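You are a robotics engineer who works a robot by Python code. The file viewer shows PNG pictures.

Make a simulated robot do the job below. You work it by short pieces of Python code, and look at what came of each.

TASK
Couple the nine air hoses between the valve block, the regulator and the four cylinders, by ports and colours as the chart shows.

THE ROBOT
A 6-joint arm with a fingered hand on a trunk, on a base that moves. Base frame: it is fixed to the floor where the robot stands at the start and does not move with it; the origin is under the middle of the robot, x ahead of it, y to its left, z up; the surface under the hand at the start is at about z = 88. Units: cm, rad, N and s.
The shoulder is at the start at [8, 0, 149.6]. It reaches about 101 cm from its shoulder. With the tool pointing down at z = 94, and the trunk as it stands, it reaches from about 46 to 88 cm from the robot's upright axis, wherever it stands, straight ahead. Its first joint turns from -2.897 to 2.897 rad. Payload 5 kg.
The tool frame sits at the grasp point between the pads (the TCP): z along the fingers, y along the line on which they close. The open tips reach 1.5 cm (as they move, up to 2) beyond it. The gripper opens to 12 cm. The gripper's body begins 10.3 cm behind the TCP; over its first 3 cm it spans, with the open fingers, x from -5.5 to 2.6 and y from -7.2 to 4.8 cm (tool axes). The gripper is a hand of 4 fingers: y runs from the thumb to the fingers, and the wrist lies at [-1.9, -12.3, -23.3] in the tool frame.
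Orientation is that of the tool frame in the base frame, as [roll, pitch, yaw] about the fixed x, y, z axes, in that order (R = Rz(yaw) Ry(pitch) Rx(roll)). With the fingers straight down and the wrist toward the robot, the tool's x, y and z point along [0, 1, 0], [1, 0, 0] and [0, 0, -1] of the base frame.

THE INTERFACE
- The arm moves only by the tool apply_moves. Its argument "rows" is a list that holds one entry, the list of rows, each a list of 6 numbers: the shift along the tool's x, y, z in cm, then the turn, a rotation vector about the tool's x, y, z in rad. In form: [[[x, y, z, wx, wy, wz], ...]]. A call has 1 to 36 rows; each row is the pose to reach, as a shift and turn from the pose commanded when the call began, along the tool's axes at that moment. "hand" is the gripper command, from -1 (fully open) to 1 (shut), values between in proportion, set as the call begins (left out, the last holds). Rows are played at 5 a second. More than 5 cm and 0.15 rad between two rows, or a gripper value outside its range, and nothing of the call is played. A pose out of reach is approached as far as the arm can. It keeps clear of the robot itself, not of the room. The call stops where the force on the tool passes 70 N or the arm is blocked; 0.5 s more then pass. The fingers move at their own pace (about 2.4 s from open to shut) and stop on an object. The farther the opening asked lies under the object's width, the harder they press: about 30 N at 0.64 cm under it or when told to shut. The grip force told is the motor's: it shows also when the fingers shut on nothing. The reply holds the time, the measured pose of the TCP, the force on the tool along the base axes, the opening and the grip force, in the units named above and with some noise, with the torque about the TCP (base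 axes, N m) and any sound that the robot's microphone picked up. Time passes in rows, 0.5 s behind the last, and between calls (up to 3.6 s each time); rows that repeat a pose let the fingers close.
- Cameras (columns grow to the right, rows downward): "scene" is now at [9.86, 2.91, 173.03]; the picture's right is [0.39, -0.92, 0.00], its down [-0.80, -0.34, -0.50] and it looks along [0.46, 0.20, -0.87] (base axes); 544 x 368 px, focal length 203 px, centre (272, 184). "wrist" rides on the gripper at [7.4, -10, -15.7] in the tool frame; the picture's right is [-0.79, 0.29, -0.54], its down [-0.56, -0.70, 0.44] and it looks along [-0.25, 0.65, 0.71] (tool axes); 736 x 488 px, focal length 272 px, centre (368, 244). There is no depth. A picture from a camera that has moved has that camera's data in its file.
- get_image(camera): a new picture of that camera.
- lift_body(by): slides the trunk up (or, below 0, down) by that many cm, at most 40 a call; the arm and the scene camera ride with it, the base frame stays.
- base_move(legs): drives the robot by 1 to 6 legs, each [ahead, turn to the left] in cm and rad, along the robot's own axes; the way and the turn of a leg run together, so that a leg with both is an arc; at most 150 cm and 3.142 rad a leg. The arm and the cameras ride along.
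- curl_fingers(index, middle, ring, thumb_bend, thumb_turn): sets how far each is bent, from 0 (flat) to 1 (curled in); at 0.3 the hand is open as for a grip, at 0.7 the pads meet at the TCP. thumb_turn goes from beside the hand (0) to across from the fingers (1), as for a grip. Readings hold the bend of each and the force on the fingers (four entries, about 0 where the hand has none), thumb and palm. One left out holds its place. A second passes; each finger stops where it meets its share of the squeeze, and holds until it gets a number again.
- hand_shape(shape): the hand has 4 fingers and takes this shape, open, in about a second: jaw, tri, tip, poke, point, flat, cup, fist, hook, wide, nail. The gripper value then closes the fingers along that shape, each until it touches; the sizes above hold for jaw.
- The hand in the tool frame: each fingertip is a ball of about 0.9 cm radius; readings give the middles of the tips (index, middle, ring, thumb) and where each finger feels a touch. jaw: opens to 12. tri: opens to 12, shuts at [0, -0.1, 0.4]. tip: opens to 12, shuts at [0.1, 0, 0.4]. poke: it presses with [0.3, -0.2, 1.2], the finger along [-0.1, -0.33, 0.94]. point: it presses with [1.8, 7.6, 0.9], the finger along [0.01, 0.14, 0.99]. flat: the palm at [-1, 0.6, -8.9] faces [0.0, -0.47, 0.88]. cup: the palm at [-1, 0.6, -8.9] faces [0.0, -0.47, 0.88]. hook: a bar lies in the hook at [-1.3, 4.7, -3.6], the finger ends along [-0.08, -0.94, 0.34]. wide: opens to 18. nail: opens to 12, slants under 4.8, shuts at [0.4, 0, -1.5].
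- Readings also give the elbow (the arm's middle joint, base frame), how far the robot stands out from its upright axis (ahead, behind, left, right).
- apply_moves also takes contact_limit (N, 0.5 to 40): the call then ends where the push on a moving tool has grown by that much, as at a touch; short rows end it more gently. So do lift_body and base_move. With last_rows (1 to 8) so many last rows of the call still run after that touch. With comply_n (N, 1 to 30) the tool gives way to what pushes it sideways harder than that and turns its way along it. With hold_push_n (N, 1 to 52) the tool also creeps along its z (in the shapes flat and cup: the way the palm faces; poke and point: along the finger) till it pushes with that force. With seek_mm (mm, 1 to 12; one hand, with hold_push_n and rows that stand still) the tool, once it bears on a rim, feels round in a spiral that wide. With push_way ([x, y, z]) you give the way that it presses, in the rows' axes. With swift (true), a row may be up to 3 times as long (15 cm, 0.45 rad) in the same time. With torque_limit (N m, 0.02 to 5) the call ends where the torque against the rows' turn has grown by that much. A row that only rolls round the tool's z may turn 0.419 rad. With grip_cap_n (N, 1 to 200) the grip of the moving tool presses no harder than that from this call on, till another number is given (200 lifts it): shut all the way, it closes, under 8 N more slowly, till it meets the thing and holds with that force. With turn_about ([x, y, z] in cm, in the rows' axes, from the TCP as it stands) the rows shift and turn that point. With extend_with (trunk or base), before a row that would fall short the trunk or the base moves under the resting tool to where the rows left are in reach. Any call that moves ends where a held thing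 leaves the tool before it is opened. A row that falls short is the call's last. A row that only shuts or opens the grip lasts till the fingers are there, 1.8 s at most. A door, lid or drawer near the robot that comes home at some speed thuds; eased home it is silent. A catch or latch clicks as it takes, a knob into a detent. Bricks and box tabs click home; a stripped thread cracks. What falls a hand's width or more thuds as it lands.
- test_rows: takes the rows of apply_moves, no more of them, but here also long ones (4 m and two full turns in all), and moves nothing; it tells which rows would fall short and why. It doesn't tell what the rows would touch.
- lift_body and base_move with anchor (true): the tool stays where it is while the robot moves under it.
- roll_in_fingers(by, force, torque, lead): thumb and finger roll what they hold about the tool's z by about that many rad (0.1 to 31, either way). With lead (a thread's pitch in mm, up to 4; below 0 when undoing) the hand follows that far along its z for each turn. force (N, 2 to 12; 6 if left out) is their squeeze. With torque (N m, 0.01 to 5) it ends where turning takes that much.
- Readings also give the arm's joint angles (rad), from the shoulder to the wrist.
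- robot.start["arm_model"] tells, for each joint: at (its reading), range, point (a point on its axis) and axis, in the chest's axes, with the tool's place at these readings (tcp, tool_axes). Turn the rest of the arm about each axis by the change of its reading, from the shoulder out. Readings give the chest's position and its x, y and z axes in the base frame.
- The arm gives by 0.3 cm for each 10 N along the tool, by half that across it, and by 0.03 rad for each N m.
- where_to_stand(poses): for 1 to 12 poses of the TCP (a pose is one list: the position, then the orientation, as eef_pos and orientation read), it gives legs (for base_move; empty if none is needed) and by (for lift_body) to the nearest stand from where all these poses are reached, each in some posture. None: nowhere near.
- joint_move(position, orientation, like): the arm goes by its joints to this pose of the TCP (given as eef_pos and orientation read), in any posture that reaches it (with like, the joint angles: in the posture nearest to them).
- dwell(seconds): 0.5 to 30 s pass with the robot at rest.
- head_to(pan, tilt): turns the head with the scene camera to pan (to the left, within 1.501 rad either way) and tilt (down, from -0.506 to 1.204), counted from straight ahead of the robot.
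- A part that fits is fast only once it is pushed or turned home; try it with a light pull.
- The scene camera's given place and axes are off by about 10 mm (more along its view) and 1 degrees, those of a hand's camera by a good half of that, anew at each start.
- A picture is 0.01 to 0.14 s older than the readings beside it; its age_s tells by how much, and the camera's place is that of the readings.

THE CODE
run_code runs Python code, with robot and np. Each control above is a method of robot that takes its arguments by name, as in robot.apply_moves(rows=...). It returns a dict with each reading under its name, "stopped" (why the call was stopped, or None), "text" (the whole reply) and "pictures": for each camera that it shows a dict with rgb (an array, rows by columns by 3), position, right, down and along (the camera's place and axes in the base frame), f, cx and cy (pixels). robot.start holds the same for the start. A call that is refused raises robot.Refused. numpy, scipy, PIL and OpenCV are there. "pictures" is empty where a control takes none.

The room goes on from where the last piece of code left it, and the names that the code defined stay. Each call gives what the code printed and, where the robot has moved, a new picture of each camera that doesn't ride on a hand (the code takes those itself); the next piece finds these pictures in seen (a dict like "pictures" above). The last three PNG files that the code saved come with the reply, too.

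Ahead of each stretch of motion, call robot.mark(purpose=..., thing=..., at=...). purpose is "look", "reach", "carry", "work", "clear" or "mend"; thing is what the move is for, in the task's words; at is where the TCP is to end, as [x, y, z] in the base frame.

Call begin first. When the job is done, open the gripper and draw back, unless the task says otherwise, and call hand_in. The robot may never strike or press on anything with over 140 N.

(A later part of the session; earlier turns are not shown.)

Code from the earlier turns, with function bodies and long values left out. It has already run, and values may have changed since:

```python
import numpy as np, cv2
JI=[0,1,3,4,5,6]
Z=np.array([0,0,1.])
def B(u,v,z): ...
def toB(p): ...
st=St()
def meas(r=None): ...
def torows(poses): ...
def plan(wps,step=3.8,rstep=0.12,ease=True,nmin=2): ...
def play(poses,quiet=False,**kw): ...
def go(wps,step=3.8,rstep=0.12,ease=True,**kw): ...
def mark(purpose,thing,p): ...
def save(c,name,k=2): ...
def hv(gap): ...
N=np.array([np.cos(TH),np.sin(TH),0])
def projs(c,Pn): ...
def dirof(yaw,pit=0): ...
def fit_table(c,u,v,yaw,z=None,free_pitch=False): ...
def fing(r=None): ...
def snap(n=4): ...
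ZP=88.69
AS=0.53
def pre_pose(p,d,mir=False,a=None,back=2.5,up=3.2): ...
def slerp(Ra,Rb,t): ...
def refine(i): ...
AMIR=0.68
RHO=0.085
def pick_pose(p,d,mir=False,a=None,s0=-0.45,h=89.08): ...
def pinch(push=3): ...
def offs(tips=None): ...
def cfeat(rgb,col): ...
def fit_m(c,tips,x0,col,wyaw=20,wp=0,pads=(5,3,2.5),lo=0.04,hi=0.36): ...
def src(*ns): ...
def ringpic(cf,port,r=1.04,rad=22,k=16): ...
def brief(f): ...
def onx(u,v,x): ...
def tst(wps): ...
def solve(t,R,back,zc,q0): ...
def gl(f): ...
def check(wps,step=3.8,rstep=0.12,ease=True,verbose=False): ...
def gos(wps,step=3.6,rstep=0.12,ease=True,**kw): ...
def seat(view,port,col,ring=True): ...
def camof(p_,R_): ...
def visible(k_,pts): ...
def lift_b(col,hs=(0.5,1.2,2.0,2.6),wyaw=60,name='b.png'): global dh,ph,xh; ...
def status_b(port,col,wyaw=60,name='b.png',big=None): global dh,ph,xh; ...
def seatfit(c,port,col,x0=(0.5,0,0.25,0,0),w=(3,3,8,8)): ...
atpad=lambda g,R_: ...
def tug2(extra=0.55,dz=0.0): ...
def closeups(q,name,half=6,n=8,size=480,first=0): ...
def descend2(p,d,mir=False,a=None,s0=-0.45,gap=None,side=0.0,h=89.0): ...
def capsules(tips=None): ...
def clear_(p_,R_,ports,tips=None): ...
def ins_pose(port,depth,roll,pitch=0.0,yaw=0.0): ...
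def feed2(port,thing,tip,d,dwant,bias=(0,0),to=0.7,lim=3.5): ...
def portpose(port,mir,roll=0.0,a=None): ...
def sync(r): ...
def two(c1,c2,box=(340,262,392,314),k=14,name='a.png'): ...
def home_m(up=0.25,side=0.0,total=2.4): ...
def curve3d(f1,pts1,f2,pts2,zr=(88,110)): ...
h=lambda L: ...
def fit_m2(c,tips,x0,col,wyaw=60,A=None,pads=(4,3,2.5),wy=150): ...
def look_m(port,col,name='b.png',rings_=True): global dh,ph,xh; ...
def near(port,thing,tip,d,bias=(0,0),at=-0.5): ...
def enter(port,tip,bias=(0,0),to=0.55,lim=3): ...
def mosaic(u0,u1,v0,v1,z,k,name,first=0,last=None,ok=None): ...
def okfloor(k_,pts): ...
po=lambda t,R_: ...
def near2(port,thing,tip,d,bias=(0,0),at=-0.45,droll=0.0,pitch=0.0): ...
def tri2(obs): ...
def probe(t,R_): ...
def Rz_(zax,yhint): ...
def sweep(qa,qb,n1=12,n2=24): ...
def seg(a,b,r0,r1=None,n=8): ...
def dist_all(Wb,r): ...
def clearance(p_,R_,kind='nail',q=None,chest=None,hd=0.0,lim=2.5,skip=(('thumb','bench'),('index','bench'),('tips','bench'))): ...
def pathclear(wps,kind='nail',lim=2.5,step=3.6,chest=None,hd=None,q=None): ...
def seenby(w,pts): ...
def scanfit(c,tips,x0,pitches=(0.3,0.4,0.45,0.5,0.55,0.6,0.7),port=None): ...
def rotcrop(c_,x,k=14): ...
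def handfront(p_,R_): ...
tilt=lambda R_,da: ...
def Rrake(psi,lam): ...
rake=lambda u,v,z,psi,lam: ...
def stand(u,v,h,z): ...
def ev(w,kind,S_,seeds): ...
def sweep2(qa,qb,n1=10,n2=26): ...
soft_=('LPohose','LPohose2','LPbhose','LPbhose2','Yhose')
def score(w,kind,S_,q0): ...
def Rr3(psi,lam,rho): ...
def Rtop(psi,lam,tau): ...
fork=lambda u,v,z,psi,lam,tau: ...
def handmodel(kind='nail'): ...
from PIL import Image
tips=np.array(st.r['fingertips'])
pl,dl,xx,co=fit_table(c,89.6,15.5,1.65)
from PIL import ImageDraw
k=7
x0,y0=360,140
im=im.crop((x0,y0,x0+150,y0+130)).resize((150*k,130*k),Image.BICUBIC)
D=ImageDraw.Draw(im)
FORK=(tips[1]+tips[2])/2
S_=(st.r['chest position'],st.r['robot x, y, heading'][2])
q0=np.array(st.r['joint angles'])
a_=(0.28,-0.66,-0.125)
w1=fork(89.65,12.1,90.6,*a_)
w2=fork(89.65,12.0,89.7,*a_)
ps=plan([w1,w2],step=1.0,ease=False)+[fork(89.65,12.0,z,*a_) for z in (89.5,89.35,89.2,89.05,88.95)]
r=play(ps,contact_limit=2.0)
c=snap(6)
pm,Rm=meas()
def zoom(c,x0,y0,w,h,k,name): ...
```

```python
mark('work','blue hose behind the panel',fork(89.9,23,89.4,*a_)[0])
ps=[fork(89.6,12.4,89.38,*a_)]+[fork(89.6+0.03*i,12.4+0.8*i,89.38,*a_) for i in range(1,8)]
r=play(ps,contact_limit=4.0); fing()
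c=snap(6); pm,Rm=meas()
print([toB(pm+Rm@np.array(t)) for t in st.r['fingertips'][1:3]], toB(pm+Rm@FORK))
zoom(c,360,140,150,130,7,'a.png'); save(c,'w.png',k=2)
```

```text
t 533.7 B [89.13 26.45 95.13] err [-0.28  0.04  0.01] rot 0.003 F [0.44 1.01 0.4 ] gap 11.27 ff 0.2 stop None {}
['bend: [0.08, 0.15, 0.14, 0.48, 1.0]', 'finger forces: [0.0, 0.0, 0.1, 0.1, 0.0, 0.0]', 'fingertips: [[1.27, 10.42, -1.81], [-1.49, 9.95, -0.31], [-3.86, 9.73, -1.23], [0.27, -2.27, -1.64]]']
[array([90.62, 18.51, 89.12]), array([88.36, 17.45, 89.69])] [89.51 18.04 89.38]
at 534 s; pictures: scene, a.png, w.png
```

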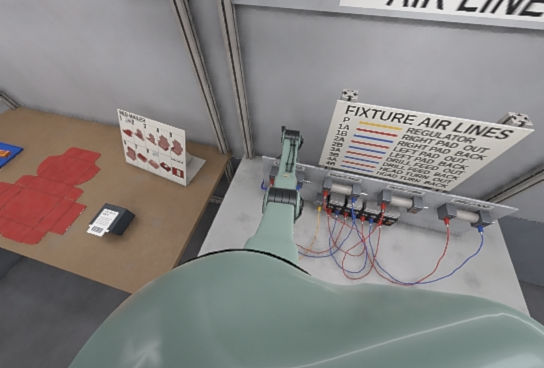

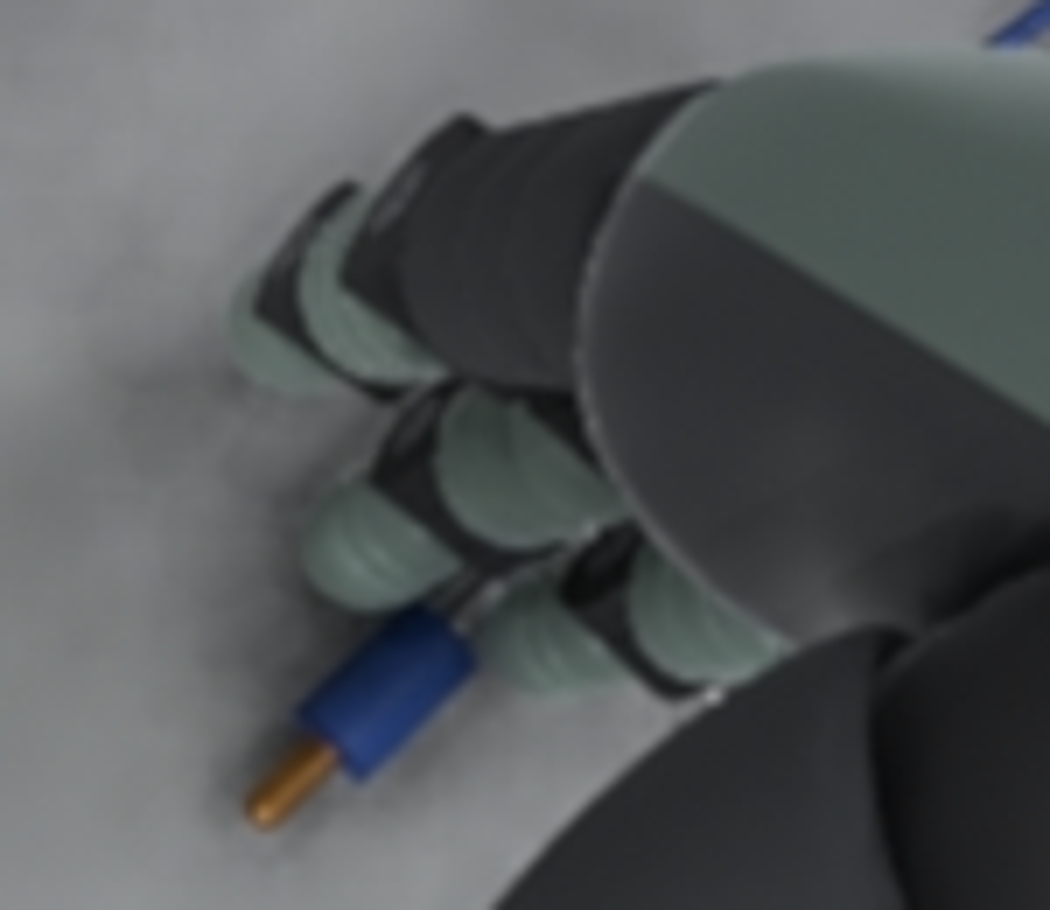

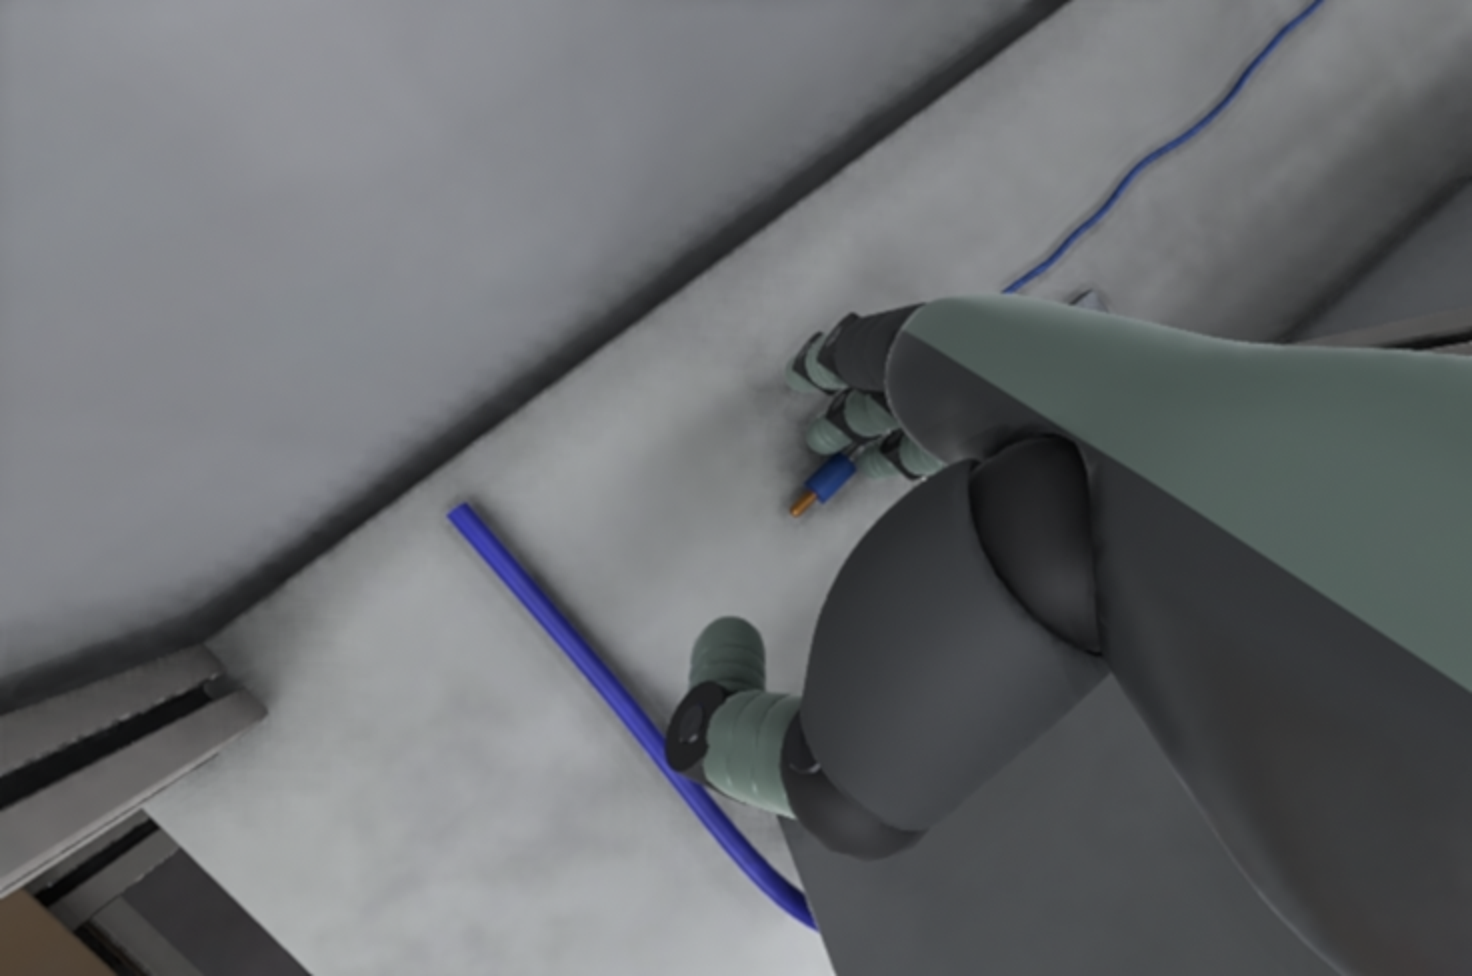

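```python
print(fit_table(c,89.3,19.9,1.7)[2:])
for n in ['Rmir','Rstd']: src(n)
print(RHO,AMIR,AS, soft_)
ch=np.array(st.r['chest position']); hd=st.r['robot x, y, heading'][2]
res=[]
for zt in (138,146,155):
  S_=(np.array([ch[0],ch[1],zt]),hd)
  for u_ in (88,89,90,91,92):
    for v_ in (24,25.5,27,28.5):
      for dy in (-0.4,-0.25,-0.1,0.05):
        for a in (0.5,0.62,0.75):
            w=pick_pose(B(u_,v_,ZP),dirof(-np.pi/2+dy),True,a,0.0)
            sc_,q,cl=score(w,'nail',S_,[0.33,0.67,0,0.97,-0.9,-1.39,0.54])
            res.append((round(sc_,1),zt,u_,v_,dy,a,cl[:3]))
res.sort(key=lambda x:-x[0])
for x in res[:25]: print(x)
```

```text
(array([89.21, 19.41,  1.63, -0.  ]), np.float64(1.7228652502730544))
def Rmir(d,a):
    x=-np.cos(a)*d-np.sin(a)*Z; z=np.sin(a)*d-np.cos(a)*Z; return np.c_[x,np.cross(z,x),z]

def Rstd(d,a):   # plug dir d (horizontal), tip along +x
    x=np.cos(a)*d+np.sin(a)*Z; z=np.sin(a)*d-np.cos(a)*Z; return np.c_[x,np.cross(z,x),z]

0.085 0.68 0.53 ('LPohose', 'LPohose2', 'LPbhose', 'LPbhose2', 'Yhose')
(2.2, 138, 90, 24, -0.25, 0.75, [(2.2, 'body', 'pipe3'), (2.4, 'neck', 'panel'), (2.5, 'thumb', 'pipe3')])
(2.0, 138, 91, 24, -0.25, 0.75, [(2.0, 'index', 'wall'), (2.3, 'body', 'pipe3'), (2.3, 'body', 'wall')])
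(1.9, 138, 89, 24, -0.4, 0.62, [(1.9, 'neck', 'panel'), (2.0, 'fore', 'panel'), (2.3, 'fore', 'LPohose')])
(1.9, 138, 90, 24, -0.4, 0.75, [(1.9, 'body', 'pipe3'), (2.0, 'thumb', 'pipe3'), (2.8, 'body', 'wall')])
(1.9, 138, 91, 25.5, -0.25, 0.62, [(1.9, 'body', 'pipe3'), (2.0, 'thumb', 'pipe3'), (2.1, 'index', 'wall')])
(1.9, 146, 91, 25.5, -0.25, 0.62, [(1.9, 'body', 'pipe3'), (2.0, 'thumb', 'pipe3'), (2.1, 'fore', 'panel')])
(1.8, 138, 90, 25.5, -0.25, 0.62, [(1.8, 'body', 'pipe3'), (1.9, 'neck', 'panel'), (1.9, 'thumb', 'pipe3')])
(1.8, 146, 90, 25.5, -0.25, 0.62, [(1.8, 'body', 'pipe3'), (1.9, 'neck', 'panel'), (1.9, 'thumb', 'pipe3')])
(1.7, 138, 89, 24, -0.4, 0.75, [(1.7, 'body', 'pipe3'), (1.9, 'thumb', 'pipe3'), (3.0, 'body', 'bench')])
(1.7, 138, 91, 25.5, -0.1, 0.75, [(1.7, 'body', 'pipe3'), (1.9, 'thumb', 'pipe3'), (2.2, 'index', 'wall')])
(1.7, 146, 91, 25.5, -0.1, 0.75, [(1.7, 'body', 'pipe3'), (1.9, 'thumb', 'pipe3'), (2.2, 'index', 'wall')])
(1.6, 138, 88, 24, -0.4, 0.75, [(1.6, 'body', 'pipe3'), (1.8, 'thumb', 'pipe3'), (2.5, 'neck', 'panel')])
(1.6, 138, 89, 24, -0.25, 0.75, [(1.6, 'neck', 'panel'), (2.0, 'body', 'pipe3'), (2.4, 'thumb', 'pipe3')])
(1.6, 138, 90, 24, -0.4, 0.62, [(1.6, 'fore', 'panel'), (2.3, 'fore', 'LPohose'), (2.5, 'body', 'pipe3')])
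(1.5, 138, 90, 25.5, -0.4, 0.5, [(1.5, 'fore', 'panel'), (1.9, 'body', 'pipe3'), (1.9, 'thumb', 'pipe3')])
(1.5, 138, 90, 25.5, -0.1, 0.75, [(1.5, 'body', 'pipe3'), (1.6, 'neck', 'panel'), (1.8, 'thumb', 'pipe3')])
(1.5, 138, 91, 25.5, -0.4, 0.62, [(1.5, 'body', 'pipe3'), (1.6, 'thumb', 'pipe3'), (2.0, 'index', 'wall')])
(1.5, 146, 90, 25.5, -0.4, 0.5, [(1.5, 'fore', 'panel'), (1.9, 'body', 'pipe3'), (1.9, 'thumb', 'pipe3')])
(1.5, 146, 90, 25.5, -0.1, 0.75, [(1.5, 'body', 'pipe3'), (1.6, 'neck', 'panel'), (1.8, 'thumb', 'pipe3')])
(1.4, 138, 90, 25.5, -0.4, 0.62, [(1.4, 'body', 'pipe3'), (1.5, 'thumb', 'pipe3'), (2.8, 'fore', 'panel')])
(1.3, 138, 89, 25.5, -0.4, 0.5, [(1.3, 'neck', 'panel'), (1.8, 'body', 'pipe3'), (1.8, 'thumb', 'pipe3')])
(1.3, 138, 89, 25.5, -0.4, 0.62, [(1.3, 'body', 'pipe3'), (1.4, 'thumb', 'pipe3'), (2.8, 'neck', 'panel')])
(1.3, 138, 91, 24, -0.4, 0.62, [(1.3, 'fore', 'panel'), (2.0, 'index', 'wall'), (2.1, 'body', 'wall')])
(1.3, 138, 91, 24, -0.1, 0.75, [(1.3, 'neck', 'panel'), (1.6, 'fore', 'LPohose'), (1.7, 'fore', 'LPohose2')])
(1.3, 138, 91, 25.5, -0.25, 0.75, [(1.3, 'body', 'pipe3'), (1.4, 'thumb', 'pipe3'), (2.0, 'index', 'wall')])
at 534 s; pictures: none, as the robot has not moved
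```

```python
S_=(st.r['chest position'],st.r['robot x, y, heading'][2]); q0=np.array(st.r['joint angles'])
path=[(89.85,18.6),(89.9,19.3),(90.0,20.1),(90.2,20.9),(90.4,21.7),(90.65,22.5),(90.85,23.2),(90.95,23.6)]
ps=[fork(u_,v_,89.38,0.28+0.05*(i+1)/8,-0.66,-0.125-0.02*(i+1)/8) for i,(u_,v_) in enumerate(path)]
for w in (ps[3],ps[-1]):
    q,s_,cl=ev(w,'rake',S_,[q0]); print(s_,[x for x in cl if x[2]!='bench'])
print(robot.test_rows(rows=[torows(ps)])['text'].split('\n')[0])
```

```text
q [ 0.56  0.75  0.71  0.03 -1.33  1.42] e 0.00 elbow [ 53.  18. 128.] wrist [ 85.7  23.3 120.6] [(1.9, 'fore', 'panel'), (2.1, 'cam', 'wall')]
q [ 0.53  0.79  0.62  0.03 -1.28  1.43] e 0.00 elbow [ 54.  19. 130.] wrist [ 86.1  25.8 120.5] [(1.8, 'cam', 'wall'), (2.2, 'fore', 'panel')]
every row is in reach
at 534 s; pictures: scene
```

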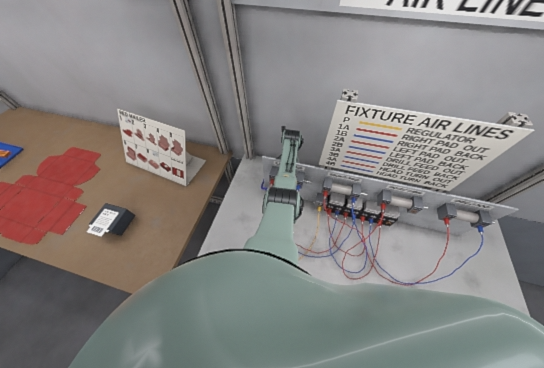

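```python
mark('work','blue hose behind the panel',ps[-1][0])
r=play(ps,contact_limit=4.0); fing()
c=snap(6); pm,Rm=meas()
print(toB(pm+Rm@FORK)); f_=toB(pm+Rm@FORK)
print(fit_table(c,f_[0]-0.1,f_[1]+1.4,1.55)[2:])
zoom(c,360,140,150,130,7,'a.png'); save(c,'w.png',k=2)
```

```text
t 536.5 B [89.99 31.88 95.2 ] err [-0.03 -0.06  0.04] rot 0.005 F [-0.12  0.41  0.2 ] gap 11.27 ff 0.2 stop None {}
['bend: [0.08, 0.15, 0.14, 0.48, 1.0]', 'finger forces: [0.1, 0.1, 0.4, 0.0, 0.0, 0.1]', 'fingertips: [[1.27, 10.42, -1.81], [-1.49, 9.95, -0.31], [-3.84, 9.72, -1.06], [0.27, -2.27, -1.64]]', 'touch: [-, -, [-3.58, 10.1, -0.44], -]']
[90.95 23.52 89.45]
(array([90.17, 24.78,  1.68, -0.  ]), np.float64(2.702726606610017))
at 536 s; pictures: scene, a.png, w.png
```

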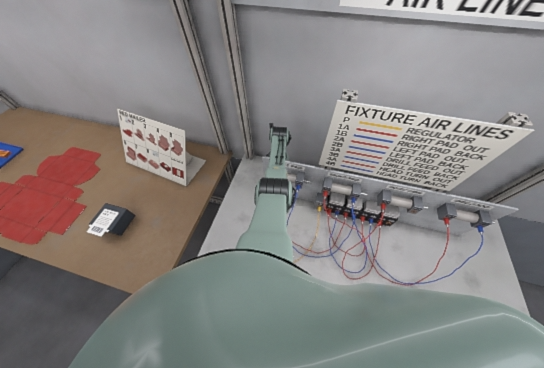

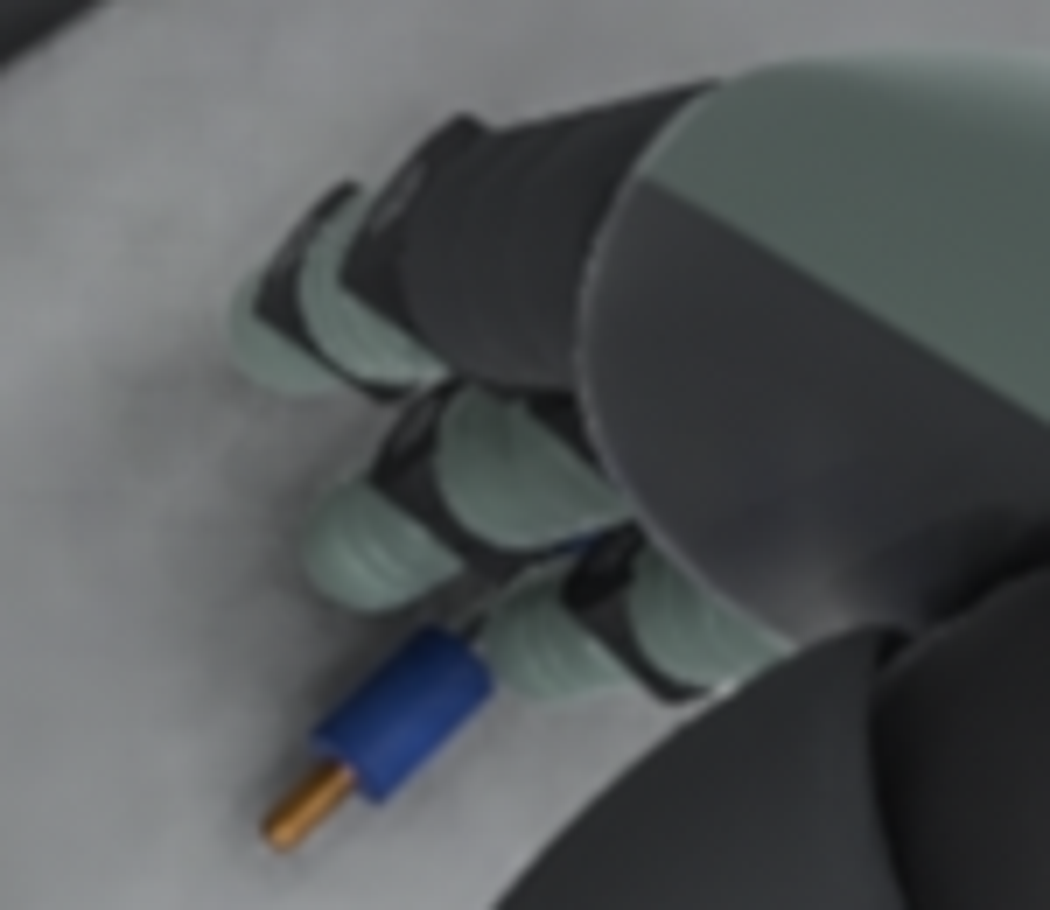

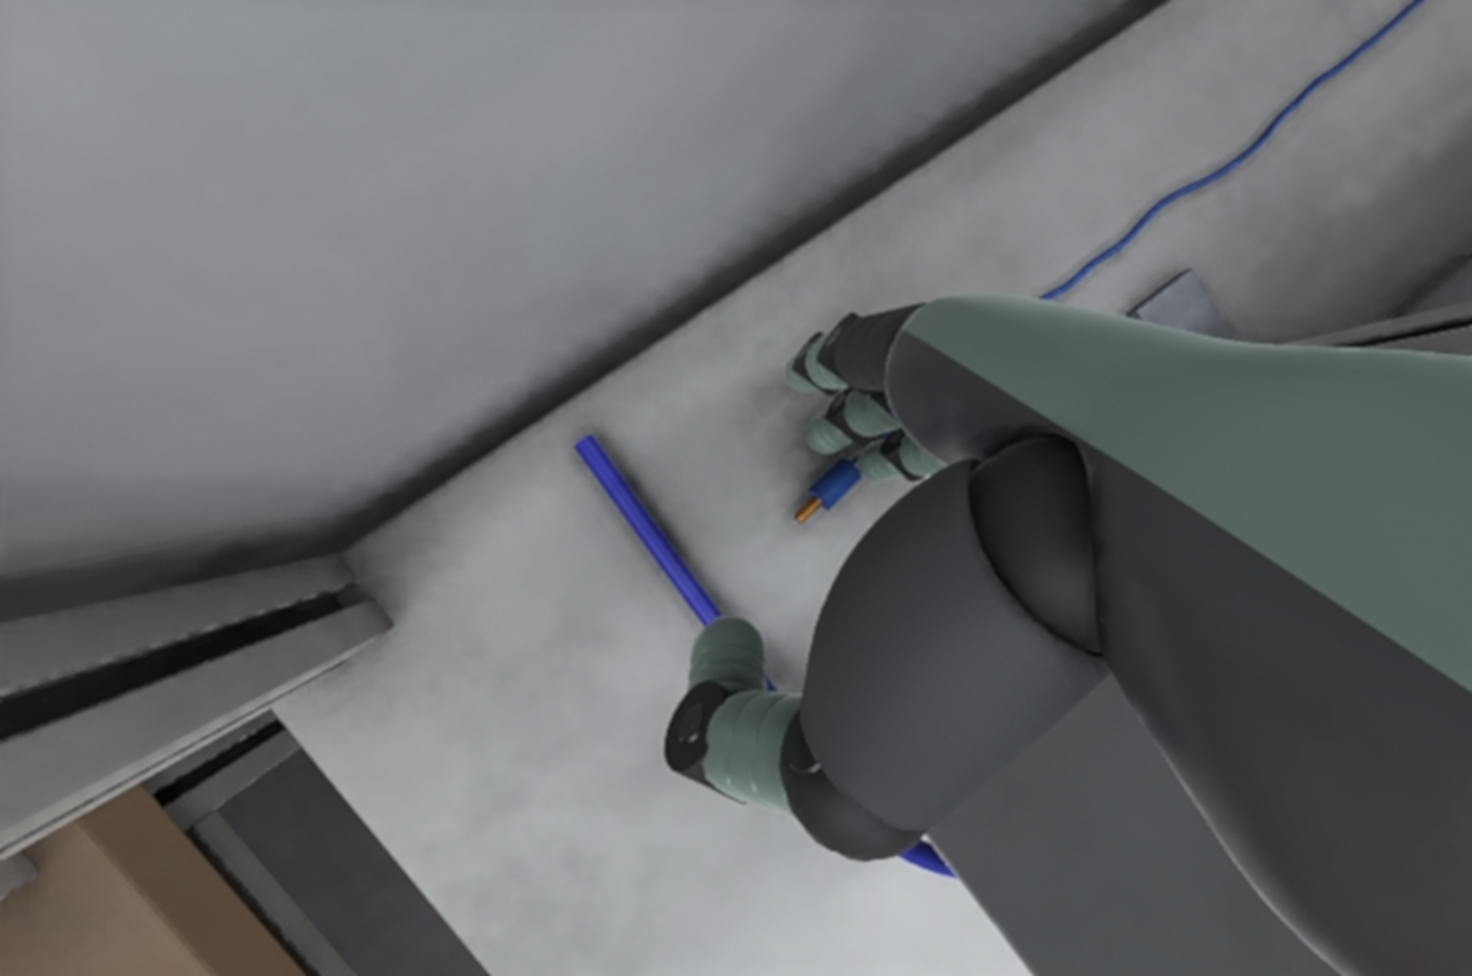

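```python
pL=B(90.2,24.8,ZP)
res=[]
for zt in (132,138,143,147,151,155.3):
  S_=(np.array([ch[0],ch[1],zt]),hd); best=[]
  for dy in (-0.35,-0.3,-0.25,-0.2,-0.15,-0.1,-0.05,0.0):
    for a in (0.55,0.62,0.68,0.75,0.82,0.9):
        w=pick_pose(pL,dirof(-np.pi/2+dy),True,a,0.0)
        sc_,q,cl=score(w,'nail',S_,[0.33,0.67,0,0.97,-0.9,-1.39,0.54])
        best.append((round(sc_,1),zt,dy,a,cl[:4],q[JI].round(2)))
  best.sort(key=lambda x:-x[0])
  for x in best[:4]: print(x)
for n_,C in handmodel('nail').items(): print(n_,C[0].round(1),C[-1].round(1),len(C))
```

```text
(2.1, 132, -0.35, 0.62, [(1.0, 'fore', 'LPohose'), (1.0, 'fore', 'LPohose2'), (2.1, 'body', 'pipe3'), (2.1, 'fore', 'panel')], array([ 0.3 ,  0.73,  1.04, -0.91, -1.55,  0.5 ]))
(2.0, 132, -0.3, 0.62, [(0.9, 'fore', 'LPohose'), (0.9, 'fore', 'LPohose2'), (2.0, 'fore', 'panel'), (2.2, 'body', 'pipe3')], array([ 0.3 ,  0.7 ,  1.09, -0.9 , -1.52,  0.45]))
(2.0, 132, -0.25, 0.68, [(1.3, 'fore', 'LPohose'), (1.3, 'fore', 'LPohose2'), (2.0, 'body', 'pipe3'), (2.2, 'thumb', 'pipe3')], array([ 0.29,  0.7 ,  1.08, -0.93, -1.5 ,  0.41]))
(1.9, 132, -0.3, 0.68, [(1.4, 'fore', 'LPohose'), (1.4, 'fore', 'LPohose2'), (1.9, 'body', 'pipe3'), (2.0, 'thumb', 'pipe3')], array([ 0.29,  0.73,  1.02, -0.95, -1.53,  0.46]))
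(2.1, 138, -0.35, 0.62, [(2.1, 'body', 'pipe3'), (2.1, 'fore', 'panel'), (2.2, 'thumb', 'pipe3'), (2.5, 'fore', 'LPohose')], array([ 0.3 ,  0.73,  0.86, -0.92, -1.44,  0.64]))
(2.1, 138, -0.3, 0.62, [(2.1, 'fore', 'panel'), (2.2, 'body', 'pipe3'), (2.2, 'fore', 'LPohose'), (2.2, 'neck', 'panel')], array([ 0.3 ,  0.7 ,  0.92, -0.91, -1.42,  0.59]))
(2.0, 138, -0.25, 0.68, [(2.0, 'body', 'pipe3'), (2.2, 'thumb', 'pipe3'), (2.3, 'neck', 'panel'), (2.5, 'fore', 'LPohose')], array([ 0.29,  0.7 ,  0.9 , -0.95, -1.4 ,  0.55]))
(1.9, 138, -0.3, 0.68, [(1.9, 'body', 'pipe3'), (2.0, 'thumb', 'pipe3'), (2.7, 'fore', 'panel'), (2.8, 'fore', 'LPohose')], array([ 0.29,  0.73,  0.84, -0.96, -1.42,  0.61]))
(2.1, 143, -0.35, 0.62, [(2.1, 'body', 'pipe3'), (2.1, 'fore', 'panel'), (2.2, 'thumb', 'pipe3'), (2.8, 'index', 'wall')], array([ 0.3 ,  0.78,  0.62, -0.95, -1.33,  0.8 ]))
(2.0, 143, -0.3, 0.62, [(2.0, 'fore', 'panel'), (2.2, 'body', 'pipe3'), (2.2, 'neck', 'panel'), (2.3, 'thumb', 'pipe3')], array([ 0.3 ,  0.73,  0.71, -0.94, -1.31,  0.73]))
(2.0, 143, -0.25, 0.68, [(2.0, 'body', 'pipe3'), (2.2, 'thumb', 'pipe3'), (2.3, 'neck', 'panel'), (2.7, 'fore', 'panel')], array([ 0.29,  0.73,  0.68, -0.98, -1.29,  0.7 ]))
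(1.9, 143, -0.3, 0.68, [(1.9, 'body', 'pipe3'), (2.0, 'thumb', 'pipe3'), (2.7, 'fore', 'panel'), (2.8, 'index', 'wall')], array([ 0.29,  0.79,  0.58, -0.99, -1.31,  0.78]))
(1.8, 147, -0.2, 0.68, [(1.8, 'neck', 'panel'), (2.2, 'body', 'pipe3'), (2.4, 'thumb', 'pipe3'), (2.5, 'fore', 'panel')], array([ 0.29,  0.77,  0.49, -1.03, -1.17,  0.82]))
(1.6, 147, -0.25, 0.62, [(1.6, 'neck', 'panel'), (1.9, 'fore', 'panel'), (2.3, 'wrist', 'panel'), (2.4, 'body', 'pipe3')], array([ 0.3 ,  0.76,  0.53, -0.98, -1.18,  0.83]))
(1.4, 147, -0.05, 0.82, [(1.4, 'neck', 'panel'), (1.7, 'body', 'pipe3'), (2.3, 'thumb', 'pipe3'), (2.8, 'body', 'bench')], array([ 0.27,  0.73,  0.5 , -1.15, -1.13,  0.73]))
(1.3, 147, -0.35, 0.55, [(1.3, 'fore', 'panel'), (1.9, 'neck', 'panel'), (2.2, 'wrist', 'panel'), (2.4, 'body', 'pipe3')], array([ 0.31,  0.79,  0.49, -0.94, -1.2 ,  0.92]))
(-0.1, 151, -0.05, 0.68, [(-0.1, 'neck', 'panel'), (1.1, 'wrist', 'panel'), (1.8, 'fore', 'panel'), (2.6, 'body', 'pipe3')], array([ 0.3 ,  0.72,  0.45, -1.09, -0.99,  0.82]))
(-0.2, 151, -0.1, 0.62, [(-0.2, 'neck', 'panel'), (0.6, 'wrist', 'panel'), (1.2, 'fore', 'panel'), (2.5, 'fore', 'LP')], array([ 0.31,  0.71,  0.5 , -1.03, -1.01,  0.82]))
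(-0.5, 151, -0.15, 0.55, [(-0.5, 'neck', 'panel'), (-0.2, 'wrist', 'panel'), (0.4, 'fore', 'panel'), (1.8, 'fore', 'LP')], array([ 0.33,  0.69,  0.56, -0.96, -1.02,  0.82]))
(-0.8, 151, -0.05, 0.62, [(-0.8, 'neck', 'panel'), (0.0, 'wrist', 'panel'), (0.9, 'fore', 'panel'), (2.2, 'fore', 'LP')], array([ 0.32,  0.66,  0.6 , -1.  , -0.99,  0.74]))
(-9, 155.3, -0.35, 0.55, [], array([ 0.33,  0.82,  0.21, -1.05, -0.96,  1.17]))
(-9, 155.3, -0.35, 0.62, [], array([ 0.32,  0.82,  0.21, -1.07, -0.98,  1.15]))
(-9, 155.3, -0.35, 0.68, [], array([ 0.31,  0.81,  0.21, -1.09, -1.01,  1.13]))
(-9, 155.3, -0.35, 0.75, [], array([ 0.3 ,  0.81,  0.21, -1.12, -1.03,  1.11]))
neck [ -2.  -12.5 -23.4   3.6] [ -1.8  -5.5 -14.    3.4] 8
cam [  8.3 -12.3 -18.2   2. ] [  8.3 -12.3 -18.2   0.8] 6
body [  0.7  -4.  -13.    2.2] [ 0.3 -5.6 -6.7  1.4] 24
thumb [ 0.3 -5.6 -6.7  1.3] [ 0.3 -2.2 -1.6  1. ] 16
index [ 0.8  4.  -7.5  1.1] [ 0.4  2.2 -1.5  0.9] 24
others [-1.4  4.  -7.5  1. ] [-3.3 -0.5 -5.   1. ] 24
at 536 s; pictures: none, as the robot has not moved
```

```python
DY=-0.22; AL=0.69; dL=dirof(-np.pi/2+DY)
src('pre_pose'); brief(pre_pose)
tP,RP=pick_pose(pL,dL,True,AL,0.0); pre=(tP-2.5*dL+3.4*Z,RP)
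print(toB(tP),toB(pre[0]))
a2=(0.33,-0.66,-0.145)
up1=[fork(90.95,23.15,89.6,*a2),fork(90.9,22.9,90.6,*a2),fork(90.8,23.0,92.3,*a2),fork(90.6,23.6,94.2,*a2)]
p0,R0=up1[-1]
hi=(pre[0]+13*Z,RP)
sv=(st.p,st.R); st.p,st.R=p0,R0
mid=(B(87.5,32,107),slerp(R0,RP,0.45))
wps=[mid,hi]
pathclear(wps,'nail',lim=4); check(wps,verbose=True)
st.p,st.R=sv
for dz in (0,3,6,9,12,13):
    S2=(np.array([ch[0],ch[1],155.3-dz]),hd); w=(hi[0]-dz*Z,RP); q,s_,cl=ev(w,'nail',S2,[[0.33,0.67,0,0.97,-0.9,-1.39,0.54]]); print(dz,s_,cl)
```

```text
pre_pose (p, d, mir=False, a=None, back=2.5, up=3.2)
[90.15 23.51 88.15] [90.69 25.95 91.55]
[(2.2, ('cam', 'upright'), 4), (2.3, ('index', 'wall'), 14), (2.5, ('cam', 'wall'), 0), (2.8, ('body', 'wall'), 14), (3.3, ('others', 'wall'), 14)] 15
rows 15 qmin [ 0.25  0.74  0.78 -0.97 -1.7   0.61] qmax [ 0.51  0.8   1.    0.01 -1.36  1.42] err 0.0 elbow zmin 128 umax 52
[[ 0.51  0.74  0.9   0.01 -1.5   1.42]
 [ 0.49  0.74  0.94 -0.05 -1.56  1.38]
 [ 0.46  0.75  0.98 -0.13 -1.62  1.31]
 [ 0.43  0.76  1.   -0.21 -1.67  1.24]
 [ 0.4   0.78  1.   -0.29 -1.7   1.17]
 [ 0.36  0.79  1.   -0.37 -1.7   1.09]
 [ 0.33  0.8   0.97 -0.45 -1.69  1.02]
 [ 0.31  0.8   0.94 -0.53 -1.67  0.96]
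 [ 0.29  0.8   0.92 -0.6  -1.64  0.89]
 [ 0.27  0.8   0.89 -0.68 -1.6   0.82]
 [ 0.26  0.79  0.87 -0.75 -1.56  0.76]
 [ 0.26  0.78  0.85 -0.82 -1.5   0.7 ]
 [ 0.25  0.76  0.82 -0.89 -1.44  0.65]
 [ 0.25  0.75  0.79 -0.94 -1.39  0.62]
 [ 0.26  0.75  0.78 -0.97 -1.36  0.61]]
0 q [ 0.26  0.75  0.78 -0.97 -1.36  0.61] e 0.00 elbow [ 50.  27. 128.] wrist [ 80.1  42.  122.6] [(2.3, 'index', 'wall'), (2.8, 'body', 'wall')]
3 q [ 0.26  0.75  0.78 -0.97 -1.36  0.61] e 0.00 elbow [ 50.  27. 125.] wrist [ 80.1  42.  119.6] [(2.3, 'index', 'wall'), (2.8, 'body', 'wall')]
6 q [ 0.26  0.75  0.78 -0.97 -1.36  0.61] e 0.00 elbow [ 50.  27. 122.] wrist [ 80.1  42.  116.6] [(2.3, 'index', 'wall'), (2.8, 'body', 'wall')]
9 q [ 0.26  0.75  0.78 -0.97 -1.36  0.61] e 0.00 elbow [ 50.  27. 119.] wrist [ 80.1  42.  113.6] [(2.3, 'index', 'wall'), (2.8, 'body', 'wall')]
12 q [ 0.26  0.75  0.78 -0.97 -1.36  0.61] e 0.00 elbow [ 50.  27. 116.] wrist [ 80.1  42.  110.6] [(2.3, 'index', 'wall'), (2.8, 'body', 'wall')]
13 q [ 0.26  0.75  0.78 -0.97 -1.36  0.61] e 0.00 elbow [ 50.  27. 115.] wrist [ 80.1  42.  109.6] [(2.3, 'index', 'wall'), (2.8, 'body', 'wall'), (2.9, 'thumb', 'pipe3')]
at 536 s; pictures: scene
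```

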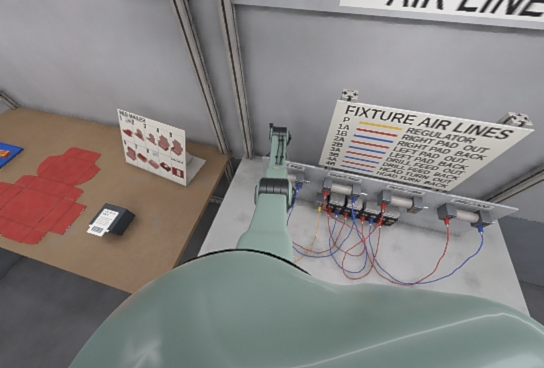

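```python
up1=[fork(90.95,23.15,89.6,*a2),fork(90.9,22.9,90.6,*a2),fork(90.7,23.0,92.0,*a2)]
p0,R0=up1[-1]
sv=(st.p,st.R); st.p,st.R=p0,R0
wps=[(B(87.8,32,103),slerp(R0,RP,0.08)),(B(86,31,106.5),slerp(R0,RP,0.5)),(hi[0]-0.6*N,RP)]
ps=plan(wps,3.0,0.1)
pathclear(wps,'nail',lim=4); check(wps,3.0,0.1)
for i,(p_,R_) in enumerate(ps):
    f=np.clip((i*0.2-0.4)/3.0,0,1); o=[]
    for t0,t1 in (((1.27,10.42,-1.81),(0.4,2.2,-1.5)),((-1.49,9.95,-0.31),(-1.4,0,-4)),((-3.8,9.7,-1.1),(-3.3,0,-5))):
        o.append(toB(p_+R_@((1-f)*np.array(t0)+f*np.array(t1))).round(1))
    print(i,round(f,2),o, toB(p_+R_@np.array((-1.49,9.95,-0.31)))[0].round(1))
st.p,st.R=sv
```

```text
[(2.5, ('cam', 'wall'), 0), (2.9, ('index', 'wall'), 15), (3.3, ('body', 'panel'), 2), (3.3, ('cam', 'upright'), 4), (3.3, ('thumb', 'panel'), 10), (3.4, ('body', 'wall'), 15), (3.8, ('neck', 'panel'), 15), (3.9, ('others', 'wall'), 15)] 16
rows 19 qmin [ 0.25  0.71  0.82 -0.97 -1.73  0.59] qmax [ 0.53  0.74  1.08  0.02 -1.38  1.42] err 0.0 elbow zmin 127 umax 52
0 0.0 [array([94.4, 23.3, 94.1]), array([91.5, 23.6, 92.8]), array([89.4, 22.5, 93.3])] 91.5
1 0.0 [array([93.9, 23.5, 96.2]), array([91.1, 23.8, 94.9]), array([88.9, 22.6, 95.4])] 91.1
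2 0.0 [array([93.4, 23.8, 99.1]), array([90.5, 23.8, 97.8]), array([88.4, 22.7, 98.3])] 90.5
3 0.07 [array([ 93.2,  24.3, 100.8]), array([90.3, 24. , 99.8]), array([ 88.4,  22.8, 100.5])] 90.6
4 0.13 [array([ 92.9,  24.8, 102.4]), array([ 90.2,  24.3, 101.7]), array([ 88.3,  22.9, 102.4])] 90.7
5 0.2 [array([ 92.7,  25.3, 103.7]), array([ 90. ,  24.6, 103.3]), array([ 88.3,  23.2, 104.2])] 90.9
6 0.27 [array([ 92.5,  25.8, 104.8]), array([ 89.9,  25. , 104.8]), array([ 88.3,  23.5, 105.7])] 91.2
7 0.33 [array([ 92.2,  26.4, 105.7]), array([ 89.8,  25.4, 106. ]), array([ 88.3,  24. , 107.1])] 91.6
8 0.4 [array([ 92. ,  26.9, 106.3]), array([ 89.6,  25.9, 107. ]), array([ 88.3,  24.4, 108.2])] 92.0
9 0.47 [array([ 91.8,  27.3, 106.8]), array([ 89.5,  26.4, 107.8]), array([ 88.3,  25. , 109.1])] 92.4
10 0.53 [array([ 91.7,  27.7, 107.1]), array([ 89.4,  26.9, 108.4]), array([ 88.4,  25.5, 109.8])] 93.0
11 0.6 [array([ 91.6,  28. , 107.3]), array([ 89.4,  27.3, 108.9]), array([ 88.5,  25.9, 110.4])] 93.7
12 0.67 [array([ 91.6,  28.1, 107.3]), array([ 89.4,  27.6, 109.3]), array([ 88.6,  26.2, 110.9])] 94.5
13 0.73 [array([ 91.6,  28.1, 107.3]), array([ 89.5,  27.8, 109.5]), array([ 88.8,  26.5, 111.2])] 95.3
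14 0.8 [array([ 91.7,  27.9, 107.1]), array([ 89.6,  27.9, 109.5]), array([ 89. ,  26.7, 111.3])] 96.3
15 0.87 [array([ 91.9,  27.7, 106.8]), array([ 89.7,  27.8, 109.4]), array([ 89.2,  26.8, 111.2])] 97.3
16 0.93 [array([ 92.1,  27.3, 106.3]), array([ 89.9,  27.7, 109.1]), array([ 89.4,  26.8, 111. ])] 98.3
17 1.0 [array([ 92.1,  26.9, 105.9]), array([ 89.8,  27.7, 108.8]), array([ 89.4,  26.8, 110.7])] 99.1
18 1.0 [array([ 92.4,  26.7, 105.6]), array([ 90.1,  27.5, 108.5]), array([ 89.7,  26.7, 110.5])] 99.5
at 536 s; pictures: scene
```

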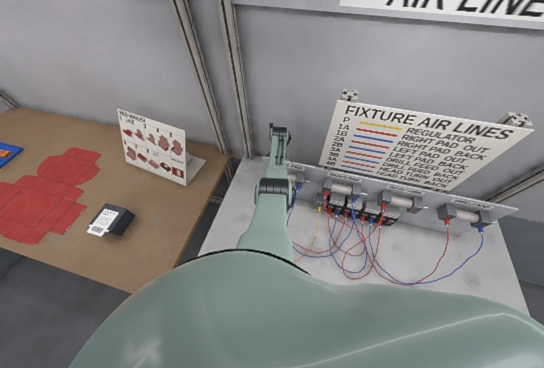

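```python
mark('clear','blue hose behind the panel',up1[-1][0])
r=play(up1)
mark('reach','blue hose behind the panel',pre[0])
r=go(wps,step=3.0,rstep=0.1,hand=hv(2.5)); fing(); print(r['shape'],r['finger_gap'],r['chest position'])
c=snap(4); save(c,'w.png',k=2)
```

```text
t 537.6 B [89.65 31.21 97.94] err [-0.12 -0.13  0.16] rot 0.005 F [ 0.34  0.84 -0.4 ] gap 11.27 ff 0.1 stop None {}
t 541.8 B [ 89.88  25.81 104.59] err [-0.22 -0.14  0.04] rot 0.003 F [-1.22  0.89 -0.5 ] gap 2.49 ff 0.1 stop None {}
['bend: [0.71, 0.93, 0.95, 0.48, 1.0]', 'finger forces: [0.0, 0.1, 0.1, 0.1, 0.0, 0.0]', 'fingertips: [[0.41, 2.23, -1.3], [-1.1, -0.41, -5.58], [-3.24, -0.79, -6.51], [0.27, -2.27, -1.64]]']
nail 2.49 [10.89, 14.84, 155.27]
at 542 s; pictures: scene, w.png
```

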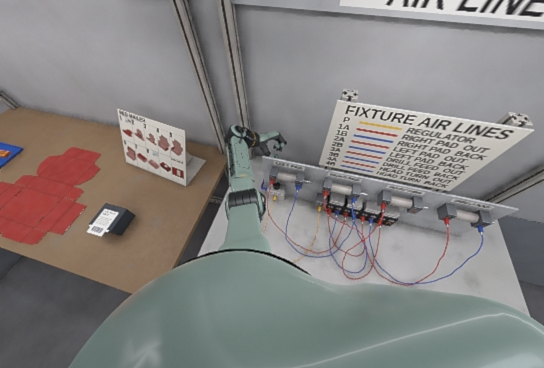

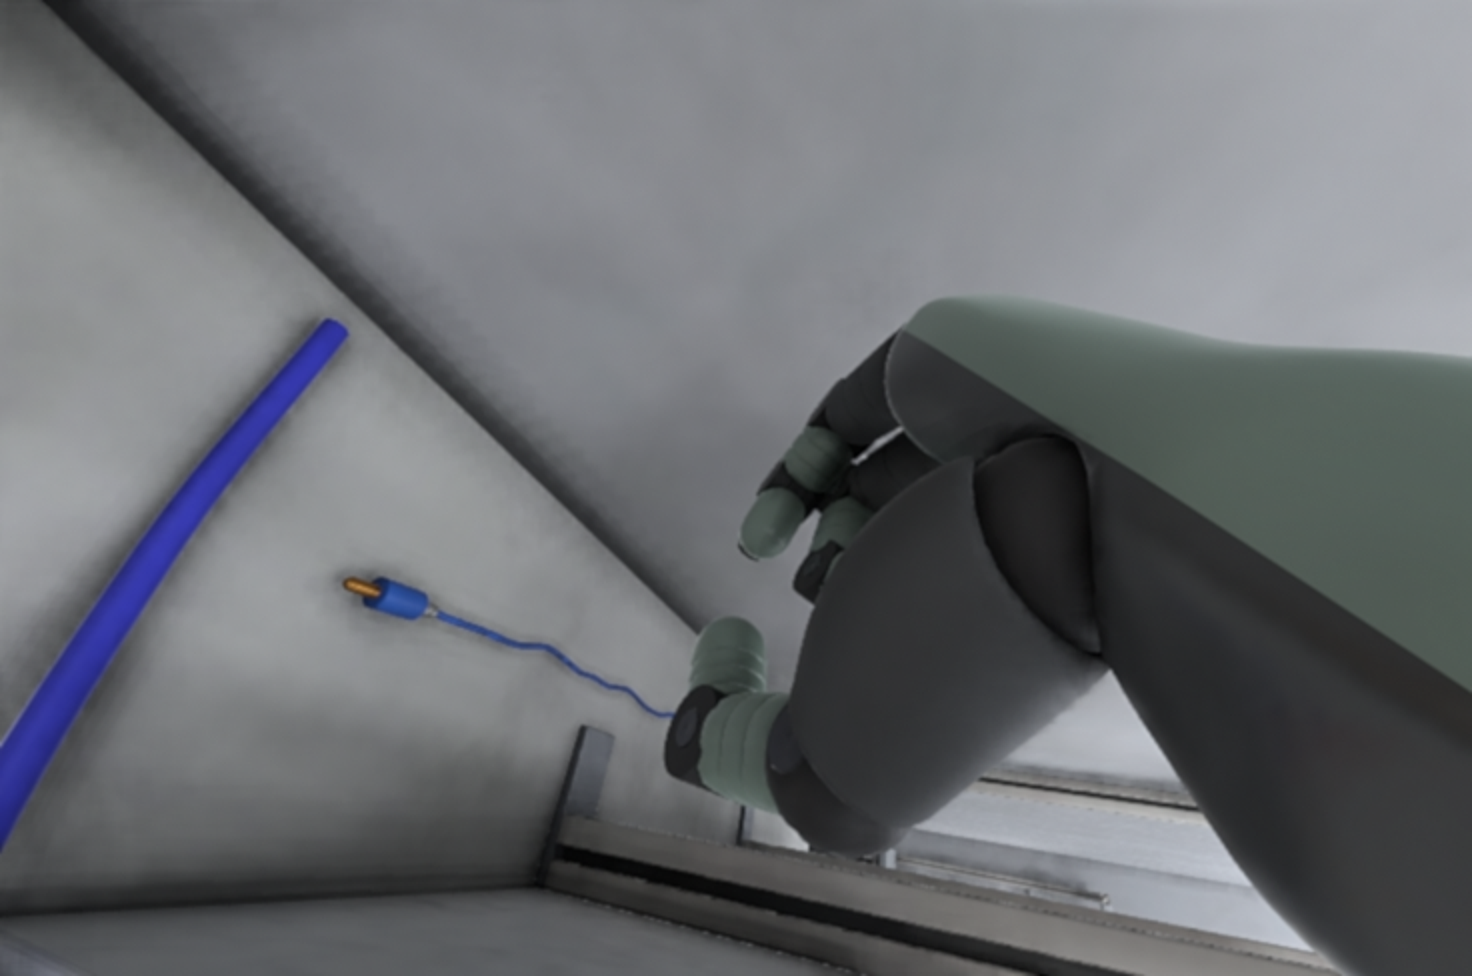

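```python
cP1=snap(6); print(fit_table(cP1,90.2,24.8,1.68)[2:])
r=robot.lift_body(by=-7.5); sync(r)
cP2=snap(6); print(fit_table(cP2,90.2,24.8,1.68)[2:]); save(cP2,'w.png',k=2)
def pipepts(c):
    im=c['rgb'].astype(float); m=(im[...,2]>1.7*im[...,0])&(im[...,2]>1.7*im[...,1])&(im[...,2]>60)
    import cv2
    n,lab,stt,_=cv2.connectedComponentsWithStats(m.astype(np.uint8)); i=1+np.argmax(stt[1:,4]); m=lab==i
    ys,xs=np.nonzero(m); pts=np.c_[xs,ys].astype(float); mu=pts.mean(0); U,S,Vt=np.linalg.svd(pts-mu,full_matrices=False); s=(pts-mu)@Vt[0]; t=(pts-mu)@Vt[1]; o=[]
    for s0 in np.arange(s.min()+6,s.max()-22,8):
        k=abs(s-s0)<2; o.append(np.r_[mu+s0*Vt[0]+t[k].mean()*Vt[1],k.sum()/4])
    return np.array(o)
A1=pipepts(cP1); A2=pipepts(cP2); print(len(A1),len(A2))
def rays(c,A): 
    d=c['along']+np.outer((A[:,0]-c['cx'])/c['f'],c['right'])+np.outer((A[:,1]-c['cy'])/c['f'],c['down']); return d
D1=rays(cP1,A1); D2=rays(cP2,A2)
from scipy.interpolate import interp1d
f2=interp1d(np.arange(len(D2)),D2,axis=0); D2f=f2(np.linspace(0,len(D2)-1,600)); b=cP2['position']-cP1['position']
for d,a in list(zip(D1,A1))[::2]:
    n_=np.cross(d,b); n_/=np.linalg.norm(n_); e=abs(D2f@n_); j=e.argmin()
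    if e[j]>0.004: continue
    s=np.linalg.lstsq(np.c_[d,-D2f[j]],b,rcond=None)[0]; w=cP1['position']+s[0]*d; print(toB(w).round(1),'dia %.2f'%(a[2]*s[0]/cP1['f']))
```

```text
(array([89.25, 26.58,  1.67, -0.  ]), np.float64(4.739385553397723))
None [10.92, 14.7, 1.223] chest z 147.87 [89.88 25.79 97.25]
(array([89.2 , 26.39,  1.67,  0.  ]), np.float64(5.334856023281619))
36 45
[97.  35.  89.3] dia 1.14
[95.4 35.2 89.5] dia 1.14
[94.2 35.2 89.5] dia 1.14
[93.  35.2 89.4] dia 1.13
[91.9 35.2 89.3] dia 1.13
[90.9 35.2 89.3] dia 1.16
[89.9 35.2 89.2] dia 1.13
[88.9 35.2 89.2] dia 1.14
[88.  35.1 89.2] dia 1.16
[87.1 35.1 89.3] dia 1.17
[86.3 35.1 89.4] dia 1.16
[85.5 35.1 89.5] dia 1.20
[84.8 35.1 89.6] dia 1.18
[84.1 35.1 89.8] dia 1.18
[83.4 35.  89.9] dia 1.20
[82.7 35.  90. ] dia 1.18
[82.1 34.9 90. ] dia 1.19
[81.5 34.7 89.9] dia 1.01
at 543 s; pictures: scene, w.png
```

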